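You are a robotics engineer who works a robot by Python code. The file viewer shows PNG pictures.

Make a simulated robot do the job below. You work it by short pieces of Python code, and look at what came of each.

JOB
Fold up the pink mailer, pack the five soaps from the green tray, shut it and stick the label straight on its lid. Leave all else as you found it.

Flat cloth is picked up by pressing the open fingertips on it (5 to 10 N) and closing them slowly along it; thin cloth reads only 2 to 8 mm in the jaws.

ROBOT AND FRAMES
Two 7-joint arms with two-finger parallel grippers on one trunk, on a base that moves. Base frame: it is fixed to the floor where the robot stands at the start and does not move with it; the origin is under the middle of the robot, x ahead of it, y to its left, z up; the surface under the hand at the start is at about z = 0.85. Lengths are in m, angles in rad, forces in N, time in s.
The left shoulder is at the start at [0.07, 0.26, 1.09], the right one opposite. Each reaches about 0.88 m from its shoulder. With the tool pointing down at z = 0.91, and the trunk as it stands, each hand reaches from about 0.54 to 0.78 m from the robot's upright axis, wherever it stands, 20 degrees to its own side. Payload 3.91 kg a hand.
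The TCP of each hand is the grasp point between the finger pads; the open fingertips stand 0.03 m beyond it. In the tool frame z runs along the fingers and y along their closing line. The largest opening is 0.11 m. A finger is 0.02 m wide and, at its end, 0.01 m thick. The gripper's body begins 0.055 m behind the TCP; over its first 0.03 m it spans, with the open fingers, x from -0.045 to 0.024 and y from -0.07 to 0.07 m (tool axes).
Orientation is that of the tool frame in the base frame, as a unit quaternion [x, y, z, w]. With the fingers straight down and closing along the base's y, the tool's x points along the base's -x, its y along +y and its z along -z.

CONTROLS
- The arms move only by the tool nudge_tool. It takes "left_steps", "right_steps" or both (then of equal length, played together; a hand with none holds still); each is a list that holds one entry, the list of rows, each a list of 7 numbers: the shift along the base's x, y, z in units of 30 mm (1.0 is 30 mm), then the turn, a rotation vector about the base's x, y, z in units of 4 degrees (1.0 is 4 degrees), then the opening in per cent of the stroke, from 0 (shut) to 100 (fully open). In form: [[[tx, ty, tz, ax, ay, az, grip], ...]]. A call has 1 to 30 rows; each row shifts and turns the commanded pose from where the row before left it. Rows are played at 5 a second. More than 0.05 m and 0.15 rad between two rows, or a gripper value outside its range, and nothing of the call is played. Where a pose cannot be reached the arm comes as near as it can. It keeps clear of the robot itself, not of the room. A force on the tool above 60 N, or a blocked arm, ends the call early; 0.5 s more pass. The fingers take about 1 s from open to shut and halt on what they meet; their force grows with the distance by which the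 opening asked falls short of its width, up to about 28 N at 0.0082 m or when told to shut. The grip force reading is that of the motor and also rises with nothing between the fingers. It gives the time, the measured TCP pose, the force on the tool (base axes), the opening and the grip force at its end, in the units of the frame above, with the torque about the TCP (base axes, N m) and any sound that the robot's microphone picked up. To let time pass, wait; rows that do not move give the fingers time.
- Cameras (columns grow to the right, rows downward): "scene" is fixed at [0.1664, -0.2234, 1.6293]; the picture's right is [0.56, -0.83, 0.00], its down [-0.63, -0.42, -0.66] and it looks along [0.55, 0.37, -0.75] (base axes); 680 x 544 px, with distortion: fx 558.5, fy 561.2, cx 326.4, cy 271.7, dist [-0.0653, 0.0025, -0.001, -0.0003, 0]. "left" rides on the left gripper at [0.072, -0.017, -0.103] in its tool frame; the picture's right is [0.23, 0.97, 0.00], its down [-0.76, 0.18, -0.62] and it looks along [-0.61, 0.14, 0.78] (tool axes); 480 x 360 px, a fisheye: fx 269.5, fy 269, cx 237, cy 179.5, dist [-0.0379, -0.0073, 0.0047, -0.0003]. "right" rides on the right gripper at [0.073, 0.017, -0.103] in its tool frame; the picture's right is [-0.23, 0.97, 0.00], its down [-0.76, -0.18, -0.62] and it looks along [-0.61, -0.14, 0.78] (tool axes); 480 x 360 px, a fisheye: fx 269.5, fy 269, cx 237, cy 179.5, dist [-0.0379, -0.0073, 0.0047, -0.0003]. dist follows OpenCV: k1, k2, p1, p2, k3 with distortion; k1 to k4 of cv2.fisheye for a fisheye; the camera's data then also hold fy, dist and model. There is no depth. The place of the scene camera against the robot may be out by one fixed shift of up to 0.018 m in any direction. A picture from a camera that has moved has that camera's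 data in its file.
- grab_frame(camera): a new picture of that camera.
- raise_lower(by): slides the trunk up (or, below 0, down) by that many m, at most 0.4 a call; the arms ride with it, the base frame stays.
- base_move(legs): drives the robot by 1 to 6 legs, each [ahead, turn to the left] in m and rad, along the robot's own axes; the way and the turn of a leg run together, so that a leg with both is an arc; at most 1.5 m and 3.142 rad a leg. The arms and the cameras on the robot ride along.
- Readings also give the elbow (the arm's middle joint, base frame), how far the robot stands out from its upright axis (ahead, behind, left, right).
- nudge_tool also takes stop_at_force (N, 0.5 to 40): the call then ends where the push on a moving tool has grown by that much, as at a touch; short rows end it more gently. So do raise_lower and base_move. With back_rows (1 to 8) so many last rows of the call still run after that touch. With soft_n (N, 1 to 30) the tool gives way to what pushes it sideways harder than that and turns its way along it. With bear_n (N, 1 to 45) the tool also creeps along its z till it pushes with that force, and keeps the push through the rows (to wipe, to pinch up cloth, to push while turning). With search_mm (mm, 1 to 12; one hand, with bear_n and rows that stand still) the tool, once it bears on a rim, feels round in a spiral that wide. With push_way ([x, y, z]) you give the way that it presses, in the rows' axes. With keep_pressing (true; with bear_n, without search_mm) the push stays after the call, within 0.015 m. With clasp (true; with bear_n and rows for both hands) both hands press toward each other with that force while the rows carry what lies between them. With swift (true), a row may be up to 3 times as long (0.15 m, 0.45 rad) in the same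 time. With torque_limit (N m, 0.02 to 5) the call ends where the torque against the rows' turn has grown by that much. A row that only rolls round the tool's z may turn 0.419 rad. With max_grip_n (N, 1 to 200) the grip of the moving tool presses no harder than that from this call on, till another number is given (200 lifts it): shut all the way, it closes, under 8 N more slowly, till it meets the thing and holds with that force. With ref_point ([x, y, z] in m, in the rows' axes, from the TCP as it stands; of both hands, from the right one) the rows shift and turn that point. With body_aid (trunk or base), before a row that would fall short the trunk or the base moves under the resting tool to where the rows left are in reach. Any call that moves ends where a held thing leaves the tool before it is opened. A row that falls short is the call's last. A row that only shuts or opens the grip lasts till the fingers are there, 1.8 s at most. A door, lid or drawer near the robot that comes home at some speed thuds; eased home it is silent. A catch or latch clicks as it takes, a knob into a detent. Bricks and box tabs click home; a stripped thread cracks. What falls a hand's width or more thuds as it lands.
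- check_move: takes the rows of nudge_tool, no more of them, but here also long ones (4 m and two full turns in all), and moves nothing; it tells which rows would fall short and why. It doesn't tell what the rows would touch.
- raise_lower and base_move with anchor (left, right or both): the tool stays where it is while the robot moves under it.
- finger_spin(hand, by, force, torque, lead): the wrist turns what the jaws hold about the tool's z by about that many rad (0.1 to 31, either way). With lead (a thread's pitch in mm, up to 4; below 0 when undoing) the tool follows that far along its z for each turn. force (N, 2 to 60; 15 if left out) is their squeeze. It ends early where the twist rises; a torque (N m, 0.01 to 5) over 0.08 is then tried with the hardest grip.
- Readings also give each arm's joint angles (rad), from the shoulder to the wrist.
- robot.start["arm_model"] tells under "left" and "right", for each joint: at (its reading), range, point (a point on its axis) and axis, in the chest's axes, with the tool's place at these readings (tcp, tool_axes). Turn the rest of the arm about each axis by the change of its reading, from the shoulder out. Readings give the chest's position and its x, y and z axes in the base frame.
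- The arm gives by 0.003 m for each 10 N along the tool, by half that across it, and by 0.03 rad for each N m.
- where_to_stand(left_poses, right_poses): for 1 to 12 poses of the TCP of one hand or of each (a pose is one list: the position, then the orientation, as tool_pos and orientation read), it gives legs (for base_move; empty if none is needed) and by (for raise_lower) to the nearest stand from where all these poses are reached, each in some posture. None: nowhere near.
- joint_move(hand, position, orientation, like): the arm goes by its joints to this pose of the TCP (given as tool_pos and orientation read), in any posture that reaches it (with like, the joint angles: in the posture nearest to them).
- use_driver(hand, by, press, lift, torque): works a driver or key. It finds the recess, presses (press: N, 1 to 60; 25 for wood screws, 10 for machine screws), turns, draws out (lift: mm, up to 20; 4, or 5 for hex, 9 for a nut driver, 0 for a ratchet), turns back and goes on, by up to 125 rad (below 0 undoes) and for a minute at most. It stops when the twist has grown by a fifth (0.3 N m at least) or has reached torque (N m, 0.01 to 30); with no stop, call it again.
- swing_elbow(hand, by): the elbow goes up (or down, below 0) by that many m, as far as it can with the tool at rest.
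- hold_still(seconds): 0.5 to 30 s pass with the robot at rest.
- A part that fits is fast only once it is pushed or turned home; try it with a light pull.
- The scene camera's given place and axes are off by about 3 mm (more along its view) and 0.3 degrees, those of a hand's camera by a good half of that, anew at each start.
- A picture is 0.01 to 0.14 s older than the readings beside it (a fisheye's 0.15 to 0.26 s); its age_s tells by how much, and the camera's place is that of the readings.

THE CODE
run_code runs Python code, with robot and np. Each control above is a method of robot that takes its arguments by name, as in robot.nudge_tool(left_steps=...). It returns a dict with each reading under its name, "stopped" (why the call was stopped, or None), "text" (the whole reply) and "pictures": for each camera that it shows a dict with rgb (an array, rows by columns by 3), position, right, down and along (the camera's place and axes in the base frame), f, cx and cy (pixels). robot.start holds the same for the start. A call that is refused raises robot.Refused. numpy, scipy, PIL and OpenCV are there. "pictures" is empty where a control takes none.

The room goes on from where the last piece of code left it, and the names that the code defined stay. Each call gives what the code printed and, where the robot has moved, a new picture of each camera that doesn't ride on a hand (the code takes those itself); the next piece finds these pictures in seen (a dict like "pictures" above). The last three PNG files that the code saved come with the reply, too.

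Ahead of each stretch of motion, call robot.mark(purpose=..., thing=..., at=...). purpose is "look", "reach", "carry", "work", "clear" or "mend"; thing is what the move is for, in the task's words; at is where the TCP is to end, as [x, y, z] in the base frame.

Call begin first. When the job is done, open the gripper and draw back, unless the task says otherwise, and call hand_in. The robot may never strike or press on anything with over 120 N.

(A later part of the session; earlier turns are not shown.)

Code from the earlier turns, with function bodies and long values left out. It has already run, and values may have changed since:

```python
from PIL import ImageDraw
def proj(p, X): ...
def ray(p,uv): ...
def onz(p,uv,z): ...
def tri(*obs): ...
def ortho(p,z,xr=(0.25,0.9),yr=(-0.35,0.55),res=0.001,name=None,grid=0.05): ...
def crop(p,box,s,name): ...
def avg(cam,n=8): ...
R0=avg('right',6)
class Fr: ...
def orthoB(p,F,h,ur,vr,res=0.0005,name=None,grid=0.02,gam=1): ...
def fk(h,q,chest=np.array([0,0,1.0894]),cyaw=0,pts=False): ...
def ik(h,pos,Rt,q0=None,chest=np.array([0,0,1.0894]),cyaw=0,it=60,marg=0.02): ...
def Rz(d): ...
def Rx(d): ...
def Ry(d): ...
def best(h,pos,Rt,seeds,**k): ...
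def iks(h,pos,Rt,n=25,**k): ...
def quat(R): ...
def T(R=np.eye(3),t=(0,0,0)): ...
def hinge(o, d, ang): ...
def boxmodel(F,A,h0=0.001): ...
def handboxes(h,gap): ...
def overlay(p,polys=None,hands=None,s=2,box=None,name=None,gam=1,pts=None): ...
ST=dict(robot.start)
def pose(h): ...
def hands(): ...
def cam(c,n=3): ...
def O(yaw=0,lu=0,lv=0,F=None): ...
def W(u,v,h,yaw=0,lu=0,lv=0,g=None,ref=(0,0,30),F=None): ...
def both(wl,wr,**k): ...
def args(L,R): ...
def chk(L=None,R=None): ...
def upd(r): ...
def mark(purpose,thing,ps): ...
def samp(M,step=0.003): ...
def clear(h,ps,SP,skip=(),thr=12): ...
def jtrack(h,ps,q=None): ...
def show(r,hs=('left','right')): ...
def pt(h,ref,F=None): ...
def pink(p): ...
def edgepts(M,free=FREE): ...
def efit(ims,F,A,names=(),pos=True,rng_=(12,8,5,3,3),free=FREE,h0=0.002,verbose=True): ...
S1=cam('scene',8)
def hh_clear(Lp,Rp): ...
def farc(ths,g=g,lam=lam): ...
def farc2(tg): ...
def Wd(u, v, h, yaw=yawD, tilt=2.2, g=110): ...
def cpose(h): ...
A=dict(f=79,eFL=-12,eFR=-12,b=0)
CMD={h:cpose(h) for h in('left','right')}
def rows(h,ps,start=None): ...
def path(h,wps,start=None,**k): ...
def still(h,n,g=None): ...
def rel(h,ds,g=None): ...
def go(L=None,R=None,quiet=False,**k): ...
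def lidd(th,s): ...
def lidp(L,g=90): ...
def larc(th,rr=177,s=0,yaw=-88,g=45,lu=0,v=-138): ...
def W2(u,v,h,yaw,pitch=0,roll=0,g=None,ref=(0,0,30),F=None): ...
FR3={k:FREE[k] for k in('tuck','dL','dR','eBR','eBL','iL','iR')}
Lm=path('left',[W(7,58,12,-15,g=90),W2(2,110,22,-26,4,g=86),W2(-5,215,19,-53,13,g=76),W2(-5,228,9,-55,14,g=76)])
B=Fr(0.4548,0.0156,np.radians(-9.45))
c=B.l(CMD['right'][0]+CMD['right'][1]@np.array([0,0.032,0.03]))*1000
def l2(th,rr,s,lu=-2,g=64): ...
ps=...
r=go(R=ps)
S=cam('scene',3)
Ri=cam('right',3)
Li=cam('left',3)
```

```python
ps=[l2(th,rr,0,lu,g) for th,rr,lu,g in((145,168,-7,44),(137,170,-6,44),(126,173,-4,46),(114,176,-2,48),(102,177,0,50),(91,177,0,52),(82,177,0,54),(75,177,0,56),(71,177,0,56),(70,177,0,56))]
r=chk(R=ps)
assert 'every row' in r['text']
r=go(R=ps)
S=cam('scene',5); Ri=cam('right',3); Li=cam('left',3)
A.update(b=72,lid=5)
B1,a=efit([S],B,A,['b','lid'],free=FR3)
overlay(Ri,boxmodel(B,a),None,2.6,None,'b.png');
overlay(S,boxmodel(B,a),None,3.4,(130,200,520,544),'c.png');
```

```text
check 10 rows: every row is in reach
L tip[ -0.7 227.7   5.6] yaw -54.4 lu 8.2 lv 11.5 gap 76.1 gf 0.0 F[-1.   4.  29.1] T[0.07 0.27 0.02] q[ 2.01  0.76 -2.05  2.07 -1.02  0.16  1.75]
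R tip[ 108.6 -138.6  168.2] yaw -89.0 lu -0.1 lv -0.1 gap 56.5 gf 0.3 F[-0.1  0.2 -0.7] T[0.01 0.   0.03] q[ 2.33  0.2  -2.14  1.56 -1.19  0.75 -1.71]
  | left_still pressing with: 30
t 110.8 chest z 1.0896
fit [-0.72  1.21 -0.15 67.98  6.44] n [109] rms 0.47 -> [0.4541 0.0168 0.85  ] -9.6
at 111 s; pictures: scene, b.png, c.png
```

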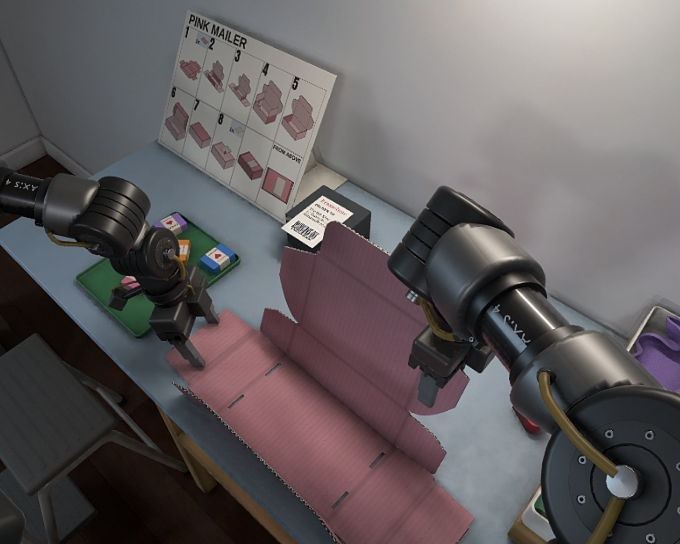

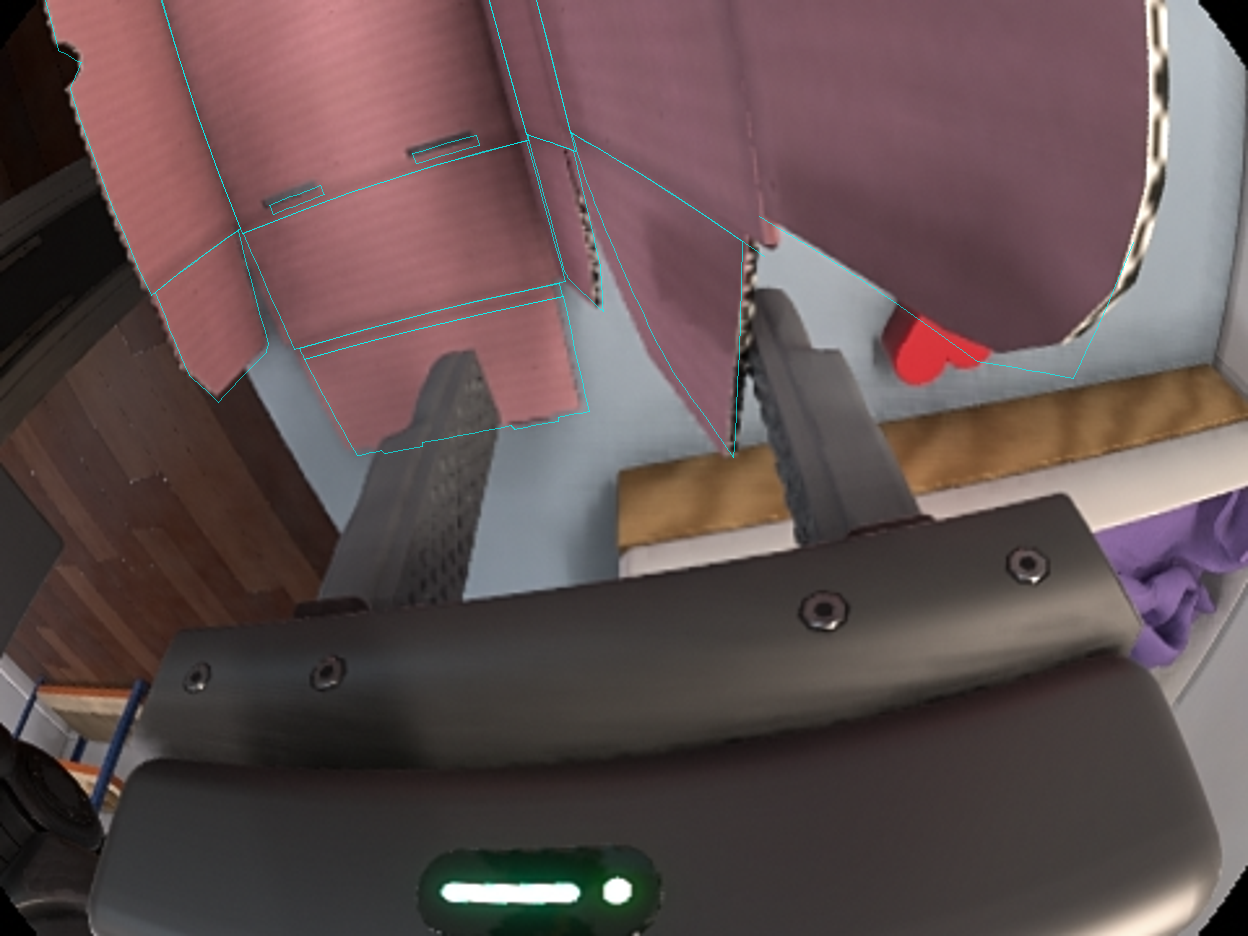

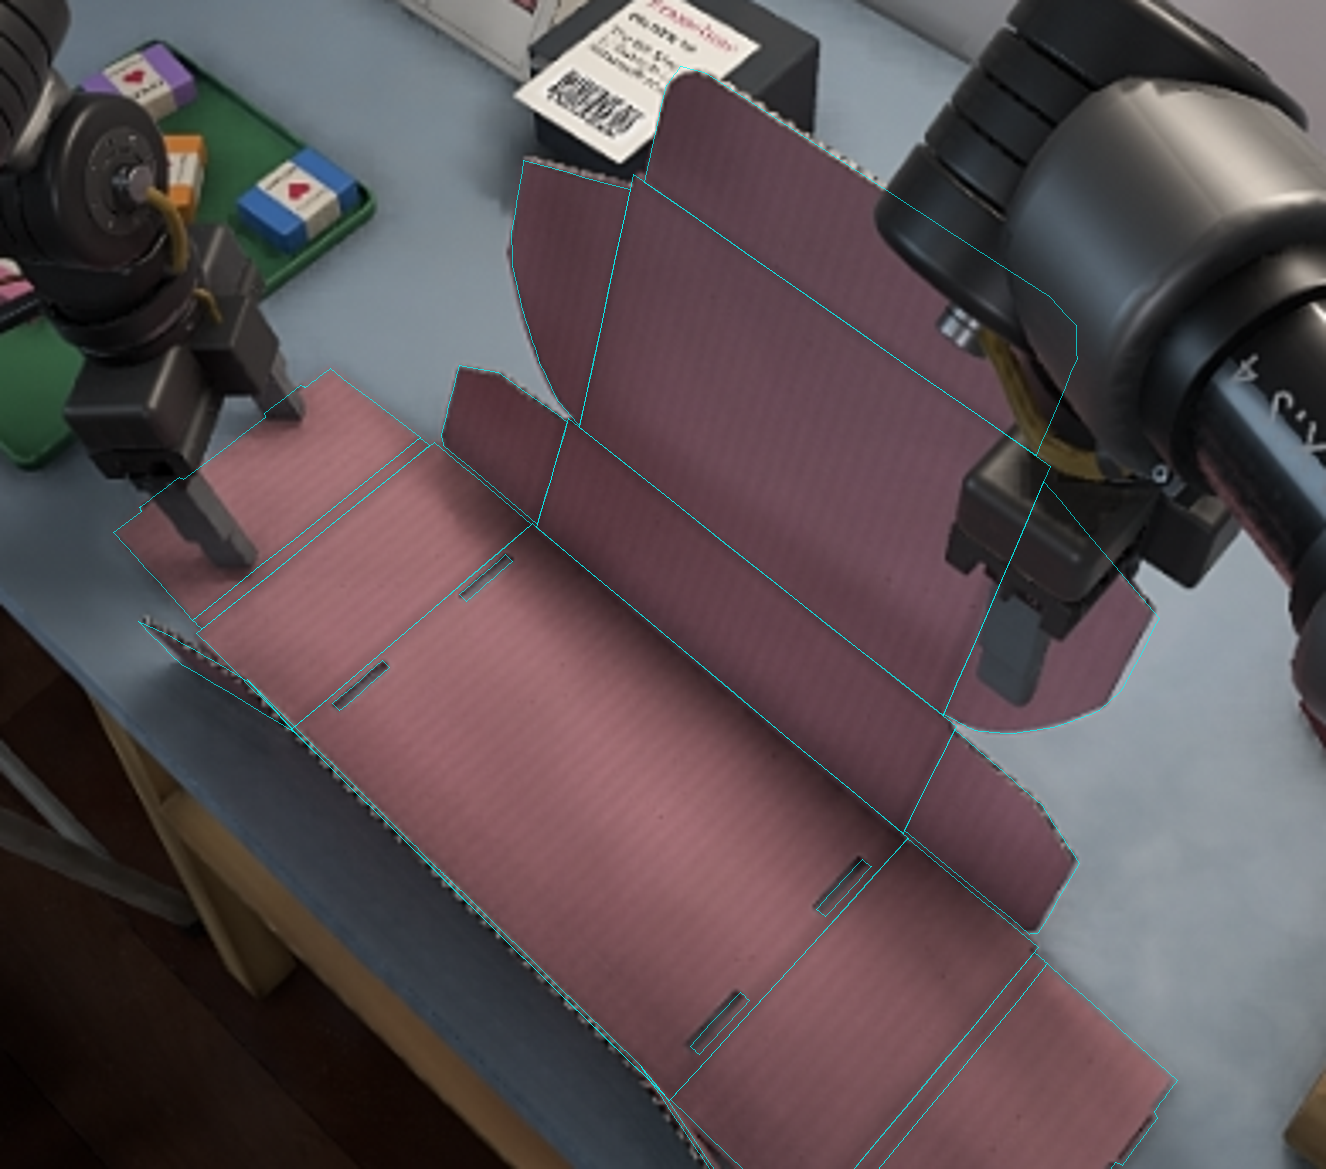

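```python
A.update(b=68,lid=6.4)
def gridcrop(p,box,s,name,gam=0.8,step=10):
    I=overlay(p,None,None,s,box,gam=gam); D=ImageDraw.Draw(I,'RGBA')
    for x in range(-(-box[0]//step)*step,box[2],step): c=(x+0.5-box[0])*s; D.line([(c,0),(c,I.height)],fill=(255,255,0,50)); D.text((c+2,2),str(x),fill=(255,255,0))
    for y in range(-(-box[1]//step)*step,box[3],step): c=(y+0.5-box[1])*s; D.line([(0,c),(I.width,c)],fill=(255,255,0,50)); D.text((2,c+2),str(y),fill=(255,255,0))
    if name: I.save(name)
    return I
gridcrop(S1,(490,290,680,544),4.5,'a.png'); gridcrop(R0,(0,110,220,300),5,'b.png');
```

```text
at 111 s; pictures: a.png, b.png
```

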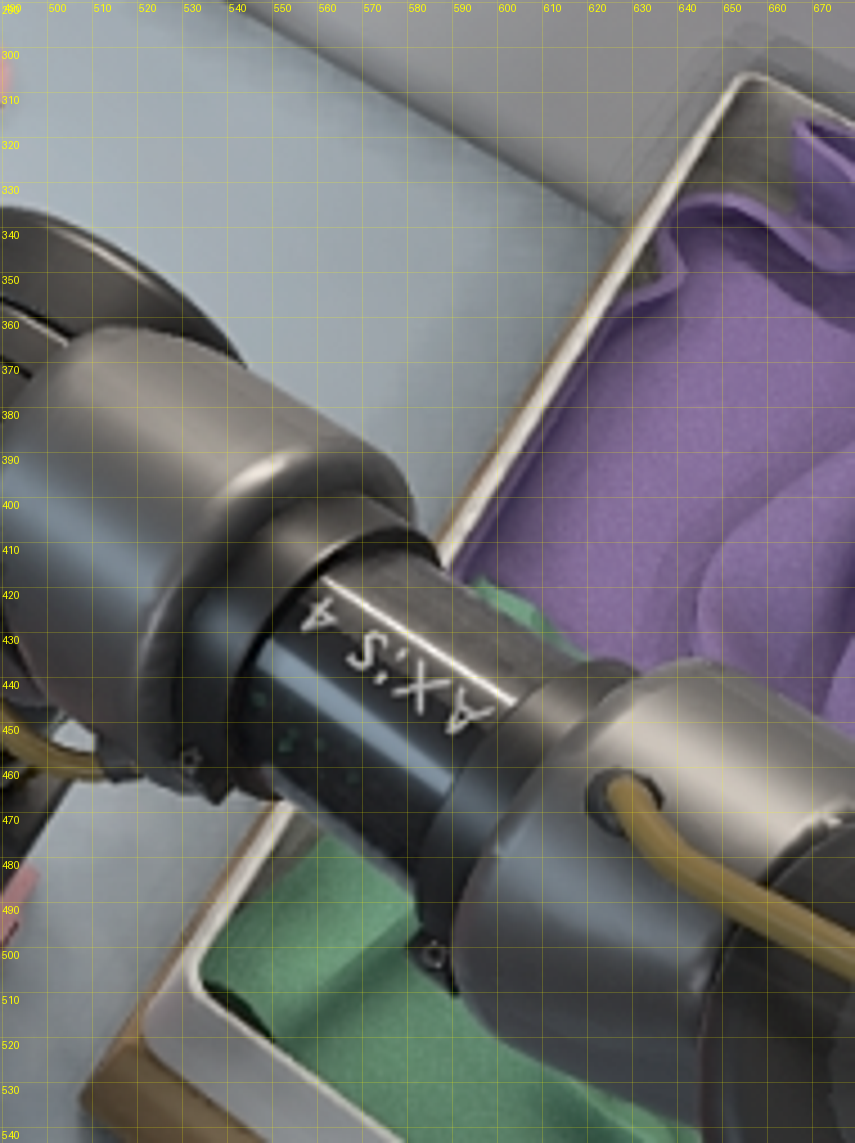

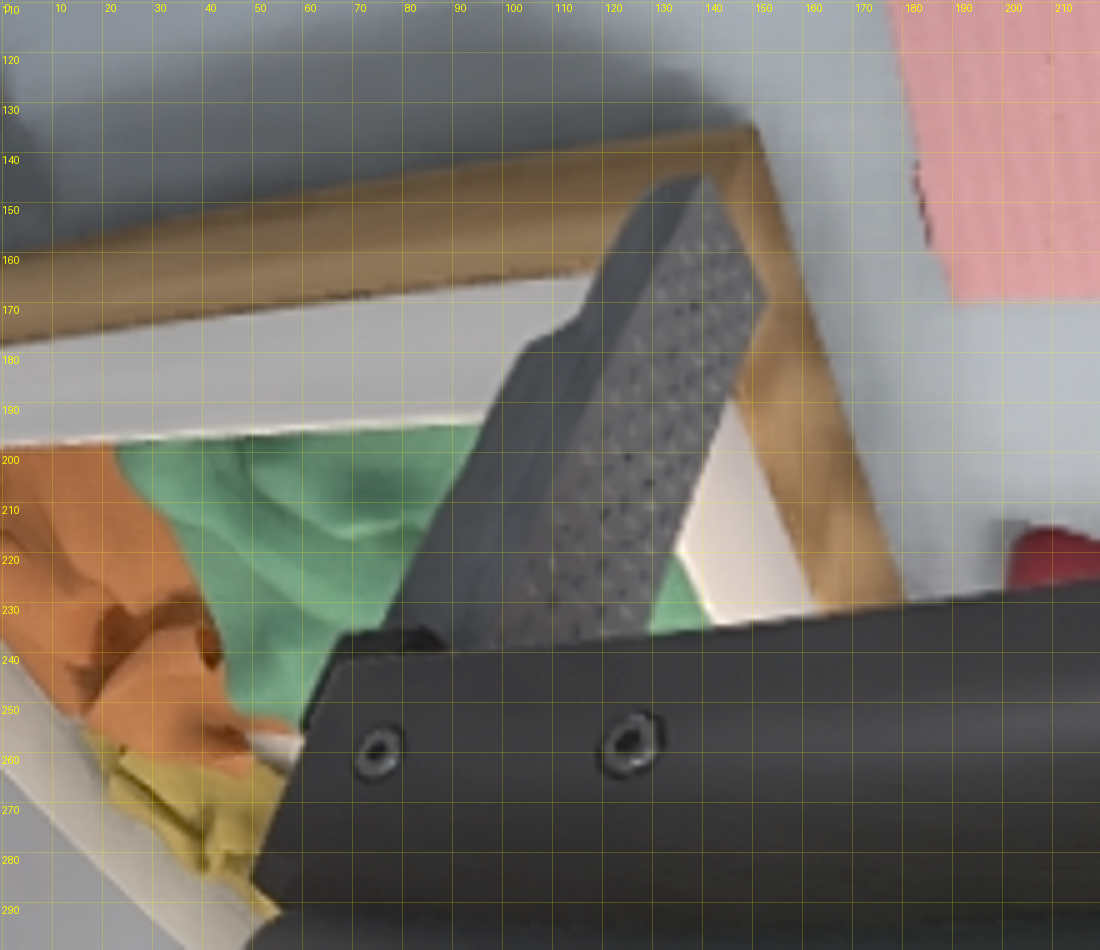

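```python
X,e=tri((S1,(529,507.5)),(R0,(121,191.5))); print('bin corner',(B.l(X)*1000).round(0),e)
print('wood corner',(B.l(onz(R0,(150,135),0.85))*1000).round(0),'far rim',(B.l(onz(S1,(654,306),X[2]))*1000).round(0))
def handboxes(h,gap):
    g=gap/2; s=-1 if h=='left' else 1
    bx=[]
    for k in(1,-1):
        bx.append(('tip',(-.01,.01),sorted((k*g,k*(g+.01))),(0.003,0.03)))
        bx.append(('fin',(-.01,.01),sorted((k*g,k*(g+.015))),(-0.055,0.003)))
    w=max(0.056,g+0.016)
    bx.append(('body',(-.024,.024),(-w,w),(-0.075,-0.055)))
    bx.append(('body2',(-.03,.03),(-0.056,0.056),(-0.12,-0.075)))
    bx.append(('motor',(-.052,-0.02),(-0.025,0.025),(-0.125,-0.07)))
    bx.append(('cam',(.055,.098),(s*.017-.018,s*.017+.018),(-0.13,-0.092)))
    bx.append(('wrist',(-.046,.046),(-.046,.046),(-0.235,-0.12)))
    return bx
def earframe(name,A,phi):
    back=name[1]=='B'; sv=1 if name[2]=='L' else -1; su=1 if back else -1
    b=np.radians(A['b'] if back else A['f']); p=np.radians(phi)
    E=np.array([su*75,sv*113.3,1.5]); a=np.array([su*np.cos(b),0,np.sin(b)]); n=np.array([-su*np.sin(b),0,np.cos(b)]); o=np.array([0,sv,0.])
    d=np.cos(p)*o+np.sin(p)*n; m=np.sin(p)*o-np.cos(p)*n
    return E,a,d,m
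def earpose(name,A,phi,yaw,lu,lv,x=52,y=18,g=3,gapmm=0):
    """closed fingers touching the ear's outer face with their tip"""
    E,a,d,m=earframe(name,A,phi); R=B.R.T@O(yaw,lu,lv)
    C=np.array([[sx*10,sy*(g/2+10),0] for sx in(1,-1) for sy in(1,-1)])@R.T
    rho=(-(C@m)).max()
    c=E+a*y+d*x+m*(1.5+rho+gapmm)
    return W(*c,yaw,lu,lv,g=g)
bc=B.l(X)
binpts=B.w(np.array([[u,v,bc[2]] for u in np.arange(bc[0],0.4,0.01) for v in(bc[1],bc[1]-0.03,bc[1]-0.06,bc[1]-0.1)]))
def SPs(A): 
    d=samp(boxmodel(B,A,0.0015)); d['bin']=binpts; return d
for phi in(0,30,60,90,120,140):
    SP=SPs(dict(A,eBR=phi,eFR=-12)); print('phi',phi)
    for yaw in(-20,-50,-89):
        for lu,lv in((0,-20),(0,-35),(-10,-35),(10,-20),(0,-8),(12,0)):
            w=earpose('eBR',A,phi,yaw,lu,lv); c=clear('right',[w],SP,thr=8)
            c={k:float(v[0]) for k,v in c.items() if not(k==('eBR','tip') and v[0]>0.5)}
            q,e=ik('right',w[0],w[1],np.array(ST['right_joint angles'])+[0,0,0,0,0,0,-np.radians(yaw+89)],marg=0.03)
            if min(list(c.values())+[9])>0.5: print('  ',yaw,lu,lv,'ik',round(e,3),'q7',round(q[6],2),c)
```

```text
bin corner [  73. -303.  115.] [0.0014, 0.0014]
wood corner [  76. -307.    0.] far rim [ 471. -292.  115.]
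phi 0
phi 30
   -20 0 -35 ik 0.0 q7 -2.89 {('eBR', 'fin'): 0.7, ('bin', 'body2'): 4.5, ('bin', 'wrist'): 2.3}
   -50 0 -35 ik 0.0 q7 -2.36 {('eBR', 'fin'): 3.8, ('bin', 'motor'): 4.5, ('bin', 'wrist'): 2.9}
phi 60
   -20 0 -20 ik 0.0 q7 -2.67 {('eBR', 'fin'): 2.1}
   -20 0 -35 ik 0.0 q7 -2.81 {('eBR', 'fin'): 7.6}
   -20 -10 -35 ik 0.0 q7 -2.78 {}
   -50 0 -20 ik 0.0 q7 -2.14 {('eBR', 'fin'): 3.9}
   -50 0 -35 ik 0.0 q7 -2.27 {}
   -50 -10 -35 ik 0.0 q7 -2.24 {}
   -50 10 -20 ik 0.0 q7 -2.09 {('eBR', 'fin'): 1.7}
   -89 0 -20 ik 0.0 q7 -1.47 {('eBR', 'fin'): 4.4}
   -89 0 -35 ik 0.0 q7 -1.6 {}
   -89 -10 -35 ik 0.0 q7 -1.57 {}
   -89 10 -20 ik 0.0 q7 -1.41 {('eBR', 'fin'): 4.1}
phi 90
   -20 0 -20 ik 0.0 q7 -2.59 {('eBR', 'fin'): 6.2}
   -20 0 -35 ik 0.0 q7 -2.72 {}
   -20 -10 -35 ik 0.0 q7 -2.7 {}
   -20 10 -20 ik 0.0 q7 -2.53 {('eBR', 'fin'): 6.5}
   -20 0 -8 ik 0.0 q7 -2.53 {('eBR', 'fin'): 1.0}
   -50 0 -20 ik 0.0 q7 -2.06 {}
   -50 0 -35 ik 0.0 q7 -2.2 {}
   -50 -10 -35 ik 0.0 q7 -2.17 {}
   -50 10 -20 ik 0.0 q7 -2.0 {('eBR', 'fin'): 7.9}
   -50 0 -8 ik 0.0 q7 -2.0 {('eBR', 'fin'): 3.2}
   -89 0 -20 ik 0.0 q7 -1.38 {}
   -89 0 -35 ik 0.0 q7 -1.51 {}
   -89 -10 -35 ik 0.0 q7 -1.49 {}
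   -89 10 -20 ik 0.0 q7 -1.32 {}
   -89 0 -8 ik 0.0 q7 -1.32 {('eBR', 'fin'): 5.1}
   -89 12 0 ik 0.0 q7 -1.14 {('eBR', 'fin'): 1.2}
phi 120
   -20 0 -20 ik 0.0 q7 -2.55 {}
   -20 0 -35 ik 0.0 q7 -2.67 {}
   -20 -10 -35 ik 0.0 q7 -2.66 {}
   -20 10 -20 ik 0.0 q7 -2.48 {}
   -20 0 -8 ik 0.0 q7 -2.5 {('eBR', 'fin'): 5.3}
   -20 12 0 ik 0.0 q7 -2.33 {('eBR', 'fin'): 4.3}
   -50 0 -20 ik 0.0 q7 -2.02 {}
   -50 0 -35 ik 0.0 q7 -2.15 {}
   -50 -10 -35 ik 0.0 q7 -2.13 {('dR', 'body'): 6.6, ('dR', 'body2'): 4.3}
   -50 10 -20 ik 0.0 q7 -1.96 {}
   -50 0 -8 ik 0.0 q7 -1.97 {('eBR', 'fin'): 5.9}
   -50 12 0 ik 0.0 q7 -1.8 {('eBR', 'fin'): 4.5}
   -89 0 -20 ik 0.0 q7 -1.34 {}
   -89 0 -35 ik 0.0 q7 -1.47 {}
   -89 -10 -35 ik 0.0 q7 -1.45 {}
   -89 10 -20 ik 0.0 q7 -1.28 {}
   -89 0 -8 ik 0.0 q7 -1.29 {('eBR', 'fin'): 7.7}
   -89 12 0 ik 0.0 q7 -1.12 {('eBR', 'fin'): 7.3}
phi 140
   -20 0 -20 ik 0.0 q7 -2.55 {}
   -20 0 -35 ik 0.0 q7 -2.67 {}
   -20 -10 -35 ik 0.0 q7 -2.65 {('dR', 'motor'): 1.7, ('dR', 'wrist'): 5.0}
   -20 10 -20 ik 0.0 q7 -2.49 {}
   -20 0 -8 ik 0.0 q7 -2.51 {}
   -20 12 0 ik 0.0 q7 -2.35 {}
   -50 0 -20 ik 0.0 q7 -2.03 {}
   -50 0 -35 ik 0.0 q7 -2.15 {}
   -50 10 -20 ik 0.0 q7 -1.97 {}
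   -50 0 -8 ik 0.0 q7 -1.99 {('eBR', 'fin'): 6.9}
   -50 12 0 ik 0.0 q7 -1.83 {}
   -89 0 -20 ik 0.0 q7 -1.35 {}
   -89 0 -35 ik 0.0 q7 -1.47 {}
   -89 10 -20 ik 0.0 q7 -1.29 {}
   -89 0 -8 ik 0.0 q7 -1.3 {}
   -89 12 0 ik 0.0 q7 -1.14 {}
at 111 s; pictures: none, as the robot has not moved
```

```python
def sd(h,w,X,parts=None):
    Xl=(X-w[0])@w[1]; best=(1e9,None,None)
    for bn,a,b,c in handboxes(h,w[2]/1000):
        if parts and bn not in parts: continue
        lo=np.array([a[0],b[0],c[0]]);hi=np.array([a[1],b[1],c[1]])
        D=np.maximum(lo-Xl,Xl-hi); d=(np.linalg.norm(np.maximum(D,0),axis=1)+np.minimum(D.max(1),0))*1000; i=d.argmin()
        if d[i]<best[0]: best=(d[i],bn,X[i])
    return best
def earpose2(name,A,phi,yaw,lu,lv,x=55,y=15,g=3,gap=0,info=False):
    h='left' if name[2]=='L' else 'right'
    E,a,d,m=earframe(name,A,phi)
    xs,ys=np.meshgrid(np.arange(0,70.1,2),np.arange(2,66.1,2)); k=ys<=np.interp(xs,[0,46,70],[66,63,51])
    X=B.w((E+xs[k][:,None]*d+ys[k][:,None]*a)/1000)
    s=60.
    for i in range(12):
        w=W(*(E+a*y+d*x+m*s),yaw,lu,lv,g=g); r=sd(h,w,X,('tip','fin')); s-=r[0]-1.5
        if abs(r[0]-1.5)<0.1: break
    w=W(*(E+a*y+d*x+m*(s+gap)),yaw,lu,lv,g=g)
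    c=B.l(r[2])*1000-E
    return (w,(round(c@d),round(c@a))) if info else w
for phi in(0,20,40):
    SP=SPs(dict(A,eBR=phi,eFR=-12)); print('phi',phi)
    for yaw in(-25,-50):
        for lu,lv in((0,-18),(0,-25),(-12,-18),(-12,-25),(-22,-22),(8,-22)):
          for x in(58,66):
            w,ct=earpose2('eBR',A,phi,yaw,lu,lv,x=x,info=True); c=clear('right',[w],SP,thr=25,skip=('eBR','sR','aR','iR'))
            o={}
            for k,v in c.items(): o[k[0]]=min(o.get(k[0],99),float(v[0]))
            print('  ',yaw,lu,lv,x,'contact',ct,'tip',(B.l(w[0]+w[1][:,2]*.03)*1000).round(0),o)
```

```text
phi 0
   -25 0 -18 58 contact (70, 50) tip [ 106. -171.    5.] {'dR': -10.2}
   -25 0 -18 66 contact (70, 50) tip [ 102. -179.    7.] {'dR': -3.5, 'bin': 21.1}
   -25 0 -25 58 contact (70, 50) tip [ 103. -171.    6.] {'dR': -0.0, 'bin': 11.8}
   -25 0 -25 66 contact (70, 50) tip [ 100. -179.    8.] {'dR': 7.5, 'bin': 3.5}
   -25 -12 -18 58 contact (70, 50) tip [  98. -171.    8.] {'dR': -6.8}
   -25 -12 -18 66 contact (70, 50) tip [  95. -179.   10.] {'dR': -6.8, 'bin': 20.9}
   -25 -12 -25 58 contact (70, 24) tip [  97. -171.    9.] {'dR': -2.3, 'bin': 10.5}
   -25 -12 -25 66 contact (70, 12) tip [  94. -179.   10.] {'dR': 2.8, 'bin': 4.4}
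   -25 -22 -22 58 contact (70, 28) tip [  95. -171.   10.] {'dR': 6.9, 'bin': 15.1}
   -25 -22 -22 66 contact (70, 14) tip [  94. -179.   10.] {'dR': 13.1, 'bin': 7.9}
   -25 8 -22 58 contact (70, 50) tip [ 110. -171.    4.] {'dR': -0.5, 'bin': 17.8}
   -25 8 -22 66 contact (70, 50) tip [ 107. -179.    5.] {'dR': 7.1, 'bin': 10.0}
   -50 0 -18 58 contact (70, 50) tip [ 109. -171.    4.] {'dR': -2.5}
   -50 0 -18 66 contact (70, 46) tip [ 101. -179.    7.] {'dR': -2.6, 'bin': 21.7}
   -50 0 -25 58 contact (70, 30) tip [ 105. -171.    6.] {'dR': 5.8, 'bin': 9.2}
   -50 0 -25 66 contact (70, 20) tip [  99. -179.    8.] {'dR': 6.8, 'bin': 2.3}
   -50 -12 -18 58 contact (70, 40) tip [ 104. -171.    6.] {'dR': -0.7}
   -50 -12 -18 66 contact (70, 28) tip [  98. -179.    8.] {'dR': 3.5, 'bin': 21.9}
   -50 -12 -25 58 contact (70, 36) tip [ 101. -171.    7.] {'dR': 1.2, 'bin': 9.2}
   -50 -12 -25 66 contact (70, 22) tip [  97. -179.    9.] {'dR': 7.7, 'bin': 2.6}
   -50 -22 -22 58 contact (70, 40) tip [  99. -171.    8.] {'lid': 20.7, 'dR': -14.3, 'bin': 15.4}
   -50 -22 -22 66 contact (66, 16) tip [  96. -179.    9.] {'dR': -12.3, 'bin': 8.1}
   -50 8 -22 58 contact (70, 50) tip [ 111. -171.    3.] {'dR': -3.0, 'bin': 15.6}
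   -50 8 -22 66 contact (70, 50) tip [ 103. -179.    6.] {'dR': 3.1, 'bin': 8.8}
phi 20
   -25 0 -18 58 contact (60, 56) tip [  81. -175.   15.] {'dR': -0.8}
   -25 0 -18 66 contact (68, 52) tip [  77. -182.   17.] {'dR': 6.4, 'bin': 21.3}
   -25 0 -25 58 contact (64, 54) tip [  79. -174.   16.] {'dR': 9.3, 'bin': 11.7}
   -25 0 -25 66 contact (70, 50) tip [  75. -182.   17.] {'dR': 16.2, 'bin': 6.9}
   -25 -12 -18 58 contact (68, 52) tip [  74. -172.   18.] {'dR': -8.0}
   -25 -12 -18 66 contact (70, 50) tip [  71. -180.   19.] {'dR': -1.0, 'bin': 23.8}
   -25 -12 -25 58 contact (70, 14) tip [  73. -172.   19.] {'dR': 2.3, 'bin': 14.3}
   -25 -12 -25 66 contact (70, 14) tip [  70. -179.   20.] {'dR': 9.5, 'bin': 7.5}
   -25 -22 -22 58 contact (68, 12) tip [  73. -172.   18.] {'dR': -7.4, 'bin': 18.2}
   -25 -22 -22 66 contact (70, 16) tip [  70. -179.   20.] {'dR': -2.1, 'bin': 11.8}
   -25 8 -22 58 contact (64, 54) tip [  84. -177.   14.] {'dR': 9.6, 'bin': 15.9}
   -25 8 -22 66 contact (70, 50) tip [  81. -184.   15.] {'dR': 16.4, 'bin': 10.5}
   -50 0 -18 58 contact (70, 48) tip [  79. -175.   16.] {'dR': -0.2}
   -50 0 -18 66 contact (70, 50) tip [  73. -181.   18.] {'dR': 7.7}
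   -50 0 -25 58 contact (70, 22) tip [  77. -174.   17.] {'dR': 7.8, 'bin': 12.4}
   -50 0 -25 66 contact (70, 10) tip [  73. -180.   19.] {'dR': 15.4, 'bin': 13.3}
   -50 -12 -18 58 contact (70, 32) tip [  77. -174.   17.] {'dR': -6.6}
   -50 -12 -18 66 contact (70, 12) tip [  73. -181.   18.] {'dR': -4.2}
   -50 -12 -25 58 contact (70, 26) tip [  76. -173.   17.] {'dR': 2.8, 'bin': 12.3}
   -50 -12 -25 66 contact (70, 12) tip [  73. -181.   18.] {'dR': 6.4, 'bin': 10.8}
   -50 -22 -22 58 contact (64, 16) tip [  76. -173.   17.] {'dR': 2.1, 'bin': 17.5}
   -50 -22 -22 66 contact (70, 16) tip [  73. -181.   18.] {'dR': 6.9, 'bin': 13.5}
   -50 8 -22 58 contact (70, 50) tip [  81. -175.   15.] {'dR': 12.7, 'bin': 22.3}
   -50 8 -22 66 contact (70, 50) tip [  75. -181.   18.] {'dR': 20.7, 'bin': 21.1}
phi 40
   -25 0 -18 58 contact (64, 52) tip [  60. -170.   24.] {'dR': 9.5}
   -25 0 -18 66 contact (70, 50) tip [  55. -176.   26.] {'dR': 15.5}
   -25 0 -25 58 contact (64, 46) tip [  57. -168.   25.] {'dR': 14.0, 'bin': 24.0}
   -25 0 -25 66 contact (70, 44) tip [  53. -174.   27.] {'dR': 21.0, 'bin': 23.3}
   -25 -12 -18 58 contact (50, 18) tip [  56. -167.   25.] {'dR': -5.1}
   -25 -12 -18 66 contact (58, 18) tip [  51. -173.   27.] {'dR': 0.8}
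   -25 -12 -25 58 contact (52, 20) tip [  56. -167.   25.] {'dR': 4.3, 'bin': 21.3}
   -25 -12 -25 66 contact (60, 20) tip [  51. -173.   27.] {'dR': 11.1, 'bin': 16.6}
   -25 -22 -22 58 contact (50, 20) tip [  56. -166.   26.] {'dR': -6.0}
   -25 -22 -22 66 contact (58, 20) tip [  51. -172.   27.] {'dR': 0.8, 'bin': 21.5}
   -25 8 -22 58 contact (70, 50) tip [  61. -171.   23.] {'dR': 23.3}
   -25 8 -22 66 contact (70, 42) tip [  54. -176.   26.] {}
   -50 0 -18 58 contact (70, 50) tip [  56. -167.   25.] {'dR': 11.3}
   -50 0 -18 66 contact (70, 50) tip [  50. -172.   28.] {'dR': 18.6}
   -50 0 -25 58 contact (70, 14) tip [  55. -166.   26.] {'dR': 18.5}
   -50 0 -25 66 contact (70, 12) tip [  50. -172.   28.] {}
   -50 -12 -18 58 contact (68, 14) tip [  55. -166.   26.] {'dR': -2.4}
   -50 -12 -18 66 contact (70, 14) tip [  50. -172.   28.] {'dR': 5.1}
   -50 -12 -25 58 contact (68, 12) tip [  55. -166.   26.] {'dR': 5.2, 'bin': 23.3}
   -50 -12 -25 66 contact (70, 14) tip [  50. -172.   28.] {'dR': 12.5, 'bin': 22.9}
   -50 -22 -22 58 contact (68, 16) tip [  55. -166.   26.] {'dR': -6.6}
   -50 -22 -22 66 contact (70, 16) tip [  50. -172.   28.] {'dR': -3.3}
   -50 8 -22 58 contact (70, 50) tip [  57. -168.   25.] {'dR': 23.9}
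   -50 8 -22 66 contact (70, 50) tip [  52. -173.   27.] {}
at 111 s; pictures: none, as the robot has not moved
```

```python
def earpose3(name,A,phi,yaw,lu,lv,x=55,y=15,g=80,gap=0,info=False):
    h='left' if name[2]=='L' else 'right'; k=-1 if h=='left' else 1
    ref=(0,k*(g/2+5),30)
    E,a,d,m=earframe(name,A,phi)
    xs,ys=np.meshgrid(np.arange(0,70.1,2),np.arange(2,66.1,2)); kk=ys<=np.interp(xs,[0,46,70],[66,63,51])
    X=B.w((E+xs[kk][:,None]*d+ys[kk][:,None]*a)/1000)
    s=45.
    for i in range(14):
        w=W(*(E+a*y+d*x+m*s),yaw,lu,lv,g=g,ref=ref); r=sd(h,w,X,('tip','fin')); s-=r[0]-1.5
        if abs(r[0]-1.5)<0.1: break
    w=W(*(E+a*y+d*x+m*(s+gap)),yaw,lu,lv,g=g,ref=ref)
    c=B.l(r[2])*1000-E
    return (w,(round(c@d),round(c@a))) if info else w
def summ(h,ps,SP,skip=(),thr=20):
    o={}
    for k,v in clear(h,ps,SP,skip=skip,thr=thr).items():
        if v[0]<o.get(k[0],(99,))[0]: o[k[0]]=(float(v[0]),k[1],v[1])
    return o
def fing(h,w,k=None):
    k=k or(-1 if h=='left' else 1); return (B.l(w[0]+w[1]@np.array([0,k*(w[2]/2+5),30])/1000)*1000).round(0)
A.update(eBR=0,eFR=-12)
schedB=[(0,-7,63,20,6),(0,-7,63,20,0),(10,-8,63,19,0),(22,-10,62,17,0),(36,-11,60,15,0),(52,-11,57,13,0),(68,-9,55,13,0),(84,-6,54,13,0),(100,-3,54,13,0),(115,0,54,13,0),(128,0,54,13,0),(138,0,54,13,0),(143,0,54,13,0)]
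EB=[]
for phi,lv,x,y,gp in schedB:
    w,ct=earpose3('eBR',A,phi,-15,0,lv,x,y,gap=gp,info=True); EB.append(w)
    print(phi,ct,fing('right',w),summ('right',[w],SPs(dict(A,eBR=phi)),skip=('eBR',)))
schedF=[(-12,60,22,8),(-12,60,22,0),(0,59,21,0),(15,58,20,0),(32,56,18,0),(50,55,16,0),(68,54,15,0),(86,54,15,0),(102,54,15,0),(117,54,15,0),(130,54,15,0),(139,54,15,0),(143,54,15,0)]
EF=[]
for phi,x,y,gp in schedF:
    w,ct=earpose3('eFR',A,phi,-15,0,0,x,y,gap=gp,info=True); EF.append(w)
    print(phi,ct,fing('right',w),summ('right',[w],SPs(dict(A,eBR=76,eFR=phi)),skip=('eFR',)))
```

```text
0 (68, 52) [ 112. -176.    8.] {'dR': (15.8, 'body2', 0), 'iR': (10.3, 'tip', 0), 'bin': (7.9, 'body2', 0)}
0 (68, 52) [ 106. -176.   10.] {'dR': (17.0, 'body2', 0), 'iR': (4.9, 'tip', 0), 'bin': (8.8, 'body2', 0)}
10 (60, 56) [  95. -180.   14.] {'sR': (15.4, 'tip', 0), 'aR': (17.9, 'tip', 0), 'iR': (1.3, 'tip', 0), 'bin': (4.1, 'body2', 0)}
22 (66, 52) [  80. -180.   18.] {'sR': (15.6, 'tip', 0), 'aR': (16.2, 'tip', 0), 'iR': (1.6, 'tip', 0), 'bin': (-0.2, 'body2', 0)}
36 (70, 50) [  64. -175.   22.] {'sR': (19.3, 'tip', 0), 'aR': (19.7, 'tip', 0), 'iR': (3.4, 'tip', 0), 'bin': (6.8, 'body2', 0)}
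52 (70, 46) [  49. -163.   26.] {'iR': (6.9, 'tip', 0)}
68 (70, 42) [  38. -148.   31.] {'iR': (14.4, 'tip', 0)}
84 (70, 36) [  31. -131.   33.] {}
100 (70, 38) [  29. -113.   34.] {}
115 (56, 42) [ 31. -98.  33.] {}
128 (48, 18) [ 35. -87.  32.] {}
138 (50, 18) [ 39. -80.  30.] {}
143 (50, 18) [ 42. -77.  29.] {}
-12 (48, 62) [-118. -166.   16.] {}
-12 (48, 62) [-110. -168.   17.] {}
0 (52, 60) [-100. -172.   18.] {}
15 (56, 58) [ -85. -175.   20.] {'sR': (18.3, 'tip', 0), 'aR': (19.6, 'tip', 0)}
32 (60, 56) [ -68. -172.   21.] {'sR': (19.8, 'tip', 0)}
50 (66, 52) [ -49. -163.   23.] {}
68 (68, 52) [ -34. -148.   25.] {}
86 (54, 58) [ -26. -131.   26.] {}
102 (56, 48) [ -23. -115.   27.] {}
117 (58, 44) [ -25. -100.   27.] {}
130 (52, 16) [-30. -88.  26.] {}
139 (54, 16) [-34. -81.  25.] {}
143 (54, 16) [-36. -77.  24.] {}
at 111 s; pictures: none, as the robot has not moved
```

```python
g=76
schedB=[(0,-4,63,27,7),(0,-4,63,27,0),(10,-4,62,25,0),(22,-4,61,22,0),(36,-5,59,19,0),(52,-5,57,16,0),(68,-5,55,14,0),(84,-3,54,13,0),(100,-1,54,13,0),(115,0,54,13,0),(128,0,54,13,0),(138,0,54,13,0),(144,0,54,13,0),(144,0,54,13,0)]
EB=[]
for phi,lv,x,y,gp in schedB:
    w,ct=earpose3('eBR',A,phi,-15,0,lv,x,y,g=g,gap=gp,info=True); EB.append(w)
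    if phi<70: print(phi,ct,fing('right',w),summ('right',[w],SPs(dict(A,eBR=phi)),skip=('eBR',)))
EF=[earpose3('eFR',A,phi,-15,0,0,x,y,g=g,gap=gp) for phi,x,y,gp in schedF+[schedF[-1]]]
PI=(0,g/2+5,30)
app=path('right',[W(112,-188,165,-85,0,g=62),W(115,-222,135,-55,0,-2,g=70),W(114,-184,75,-15,0,-4,g=g,ref=PI),EB[0]])
print(len(app),summ('right',app,SPs(A)))
chk(R=app+EB[1:]); print(jtrack('right',app+EB[1:]))
```

```text
0 (68, 52) [ 113. -176.   15.] {'dR': (6.5, 'body2', 0), 'iR': (14.0, 'tip', 0), 'bin': (16.8, 'body2', 0)}
0 (68, 52) [ 107. -176.   18.] {'dR': (8.0, 'body2', 0), 'iR': (11.6, 'tip', 0), 'bin': (16.8, 'body2', 0)}
10 (56, 58) [  96. -179.   20.] {'dR': (12.8, 'body2', 0), 'iR': (12.7, 'tip', 0), 'bin': (14.9, 'body2', 0)}
22 (60, 56) [  83. -179.   22.] {'dR': (16.6, 'body2', 0), 'iR': (14.4, 'tip', 0), 'bin': (14.8, 'body2', 0)}
36 (64, 54) [  68. -175.   25.] {'iR': (15.6, 'tip', 0), 'bin': (16.9, 'body2', 0)}
52 (68, 50) [  52. -165.   28.] {'iR': (18.9, 'tip', 0)}
68 (70, 44) [  39. -150.   31.] {}
15 {'dR': (4.3, 'tip', 0), 'eBR': (7.7, 'fin', 14), 'bin': (16.8, 'body2', 14), 'iR': (14.0, 'tip', 14)}
check 28 rows: every row is in reach
(array([ 2.2 ,  0.16, -2.22,  1.97, -0.86,  0.39, -2.55]), np.float64(0.0002))
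at 111 s; pictures: scene
```

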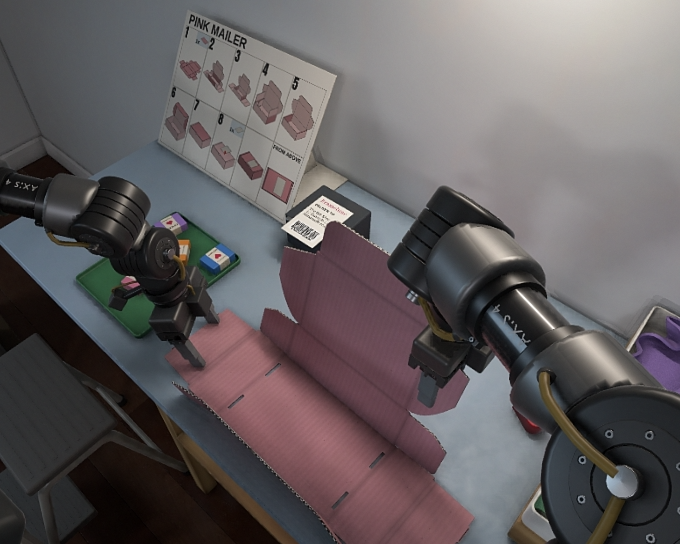

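```python
mark('reach','back right ear of the pink mailer',app)
r=go(R=app)
Ri=cam('right',3); S=cam('scene',3)
B1,a=efit([S],B,A,['b','lid'],free=FR3)
overlay(Ri,boxmodel(B,A),hands()[1:],2.6,None,'b.png');
```

```text
L tip[ -0.7 227.7   5.6] yaw -54.4 lu 8.2 lv 11.5 gap 76.1 gf 0.1 F[-0.9  2.6 30.1] T[ 0.01  0.28 -0.04] q[ 2.01  0.76 -2.05  2.07 -1.03  0.16  1.75]
R tip[ 103.  -219.2   11.6] yaw -15.2 lu 0.4 lv -3.8 gap 75.3 gf 0.0 F[ 0.3  1.5 -0.1] T[-0.01  0.02  0.02] q[ 2.12  0.46 -2.26  1.87 -0.95  0.35 -2.92]
  | left_still pressing with: 30
t 114.5 chest z 1.0886
fit [-0.53  0.52 -0.06 61.79  6.97] n [129] rms 0.25 -> [0.4543 0.0161 0.85  ] -9.51
at 115 s; pictures: scene, b.png
```

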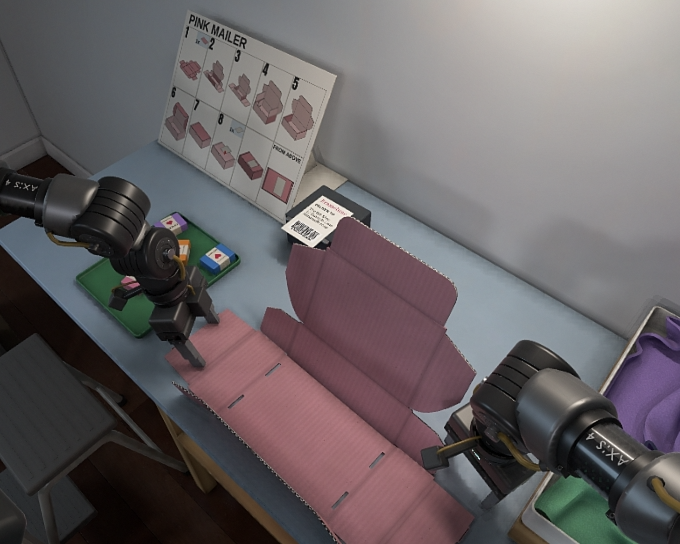

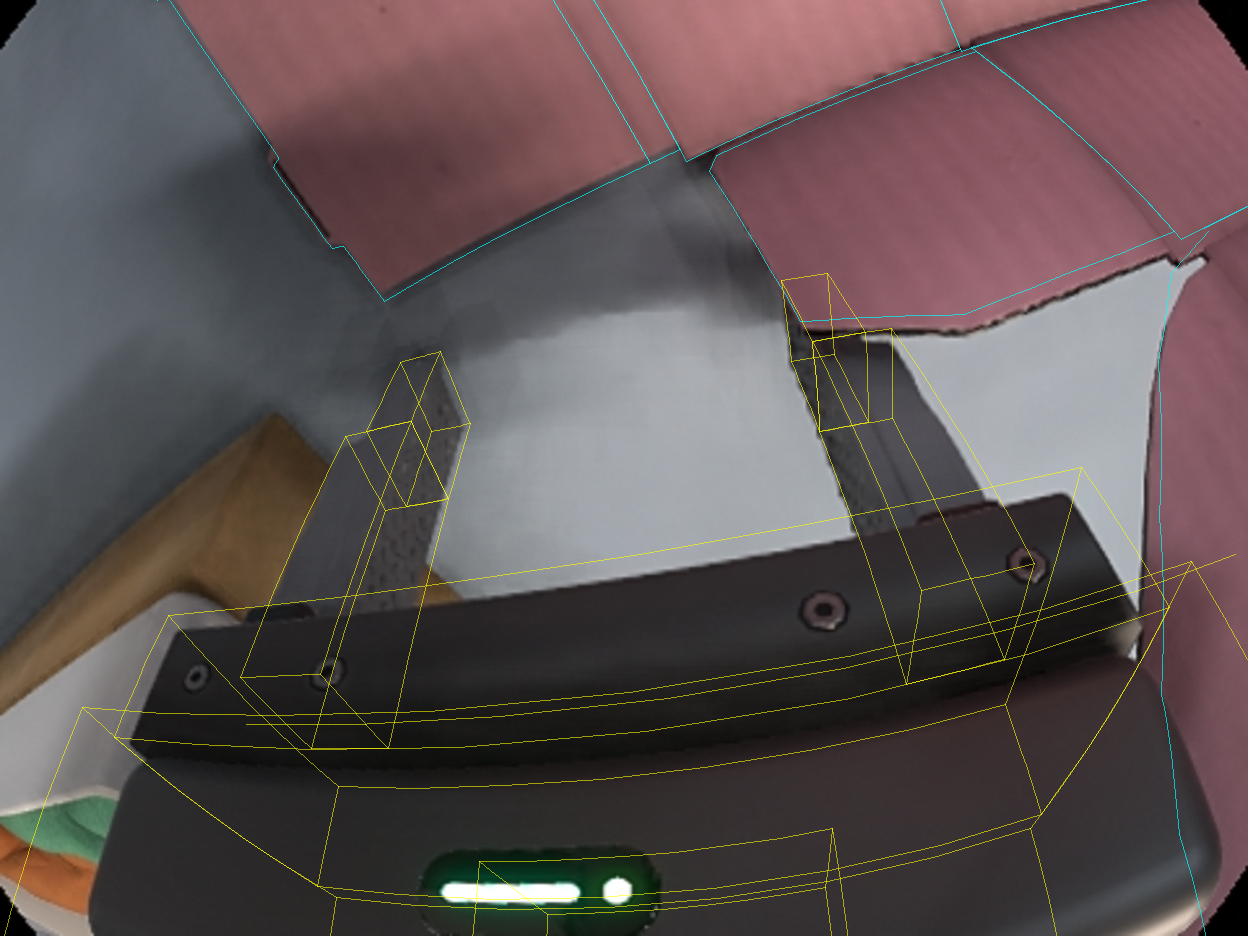

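```python
print(efit([S],B,A,['f'],pos=False,free={'f':[1,4],'eFL':[2,3,4]})[1]['f'])
A.update(b=62,lid=7)
EB=[]
for phi,lv,x,y,gp in schedB[1:]:
    Ae=dict(A,b=62+(10*min(1,phi/20) if phi<90 else 6)*np.cos(np.radians(phi)))
    w,ct=earpose3('eBR',Ae,phi,-15,0,lv,x,y,g=g,gap=gp,info=True); EB.append(w)
    print(phi,ct,fing('right',w),summ('right',[w],SPs(dict(Ae,eBR=phi)),skip=('eBR',),thr=12))
EB=EB[1:] if fing('right',EB[0])[0]>=112 else EB
r=chk(R=EB); assert 'every row' in r['text']
mark('work','back right ear of the pink mailer',EB)
r=go(R=EB)
Ri=cam('right',3); S=cam('scene',3)
overlay(Ri,boxmodel(B,dict(A,eBR=140)),None,2.6,None,'b.png');
```

```text
fit [  0.     0.     0.   102.16] n [3] rms 0.0 -> [0.4548 0.0156 0.85  ] -9.45
102.16291076066486
0 (64, 54) [ 112. -176.   12.] {'dR': (10.1, 'body2', 0), 'iR': (11.4, 'tip', 0)}
10 (56, 58) [  97. -179.   19.] {'iR': (12.0, 'tip', 0)}
22 (60, 56) [  80. -178.   23.] {}
36 (64, 54) [  66. -175.   25.] {}
52 (68, 50) [  52. -165.   28.] {}
68 (70, 42) [  40. -150.   32.] {}
84 (70, 36) [  34. -132.   37.] {}
100 (70, 36) [  33. -113.   39.] {}
115 (46, 18) [ 37. -97.  39.] {}
128 (48, 18) [ 41. -87.  38.] {}
138 (50, 18) [ 46. -80.  36.] {}
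144 (50, 18) [ 49. -75.  34.] {}
144 (50, 18) [ 49. -75.  34.] {}
check 12 rows: every row is in reach
L tip[ -0.7 227.6   5.6] yaw -54.4 lu 8.2 lv 11.5 gap 76.1 gf 0.0 F[-1.2  3.2 29.6] T[0.01 0.28 0.01] q[ 2.01  0.76 -2.05  2.07 -1.02  0.16  1.75]
R tip[  37.9 -117.4   33.4] yaw -15.0 lu -0.1 lv -0.1 gap 75.4 gf 0.0 F[ 0.4 -1.2  0.3] T[-0.01  0.02 -0.02] q[ 2.16  0.2  -2.13  1.94 -0.97  0.39 -2.59]
  | left_still pressing with: 30
t 117.0 chest z 1.0899
at 117 s; pictures: scene, b.png
```

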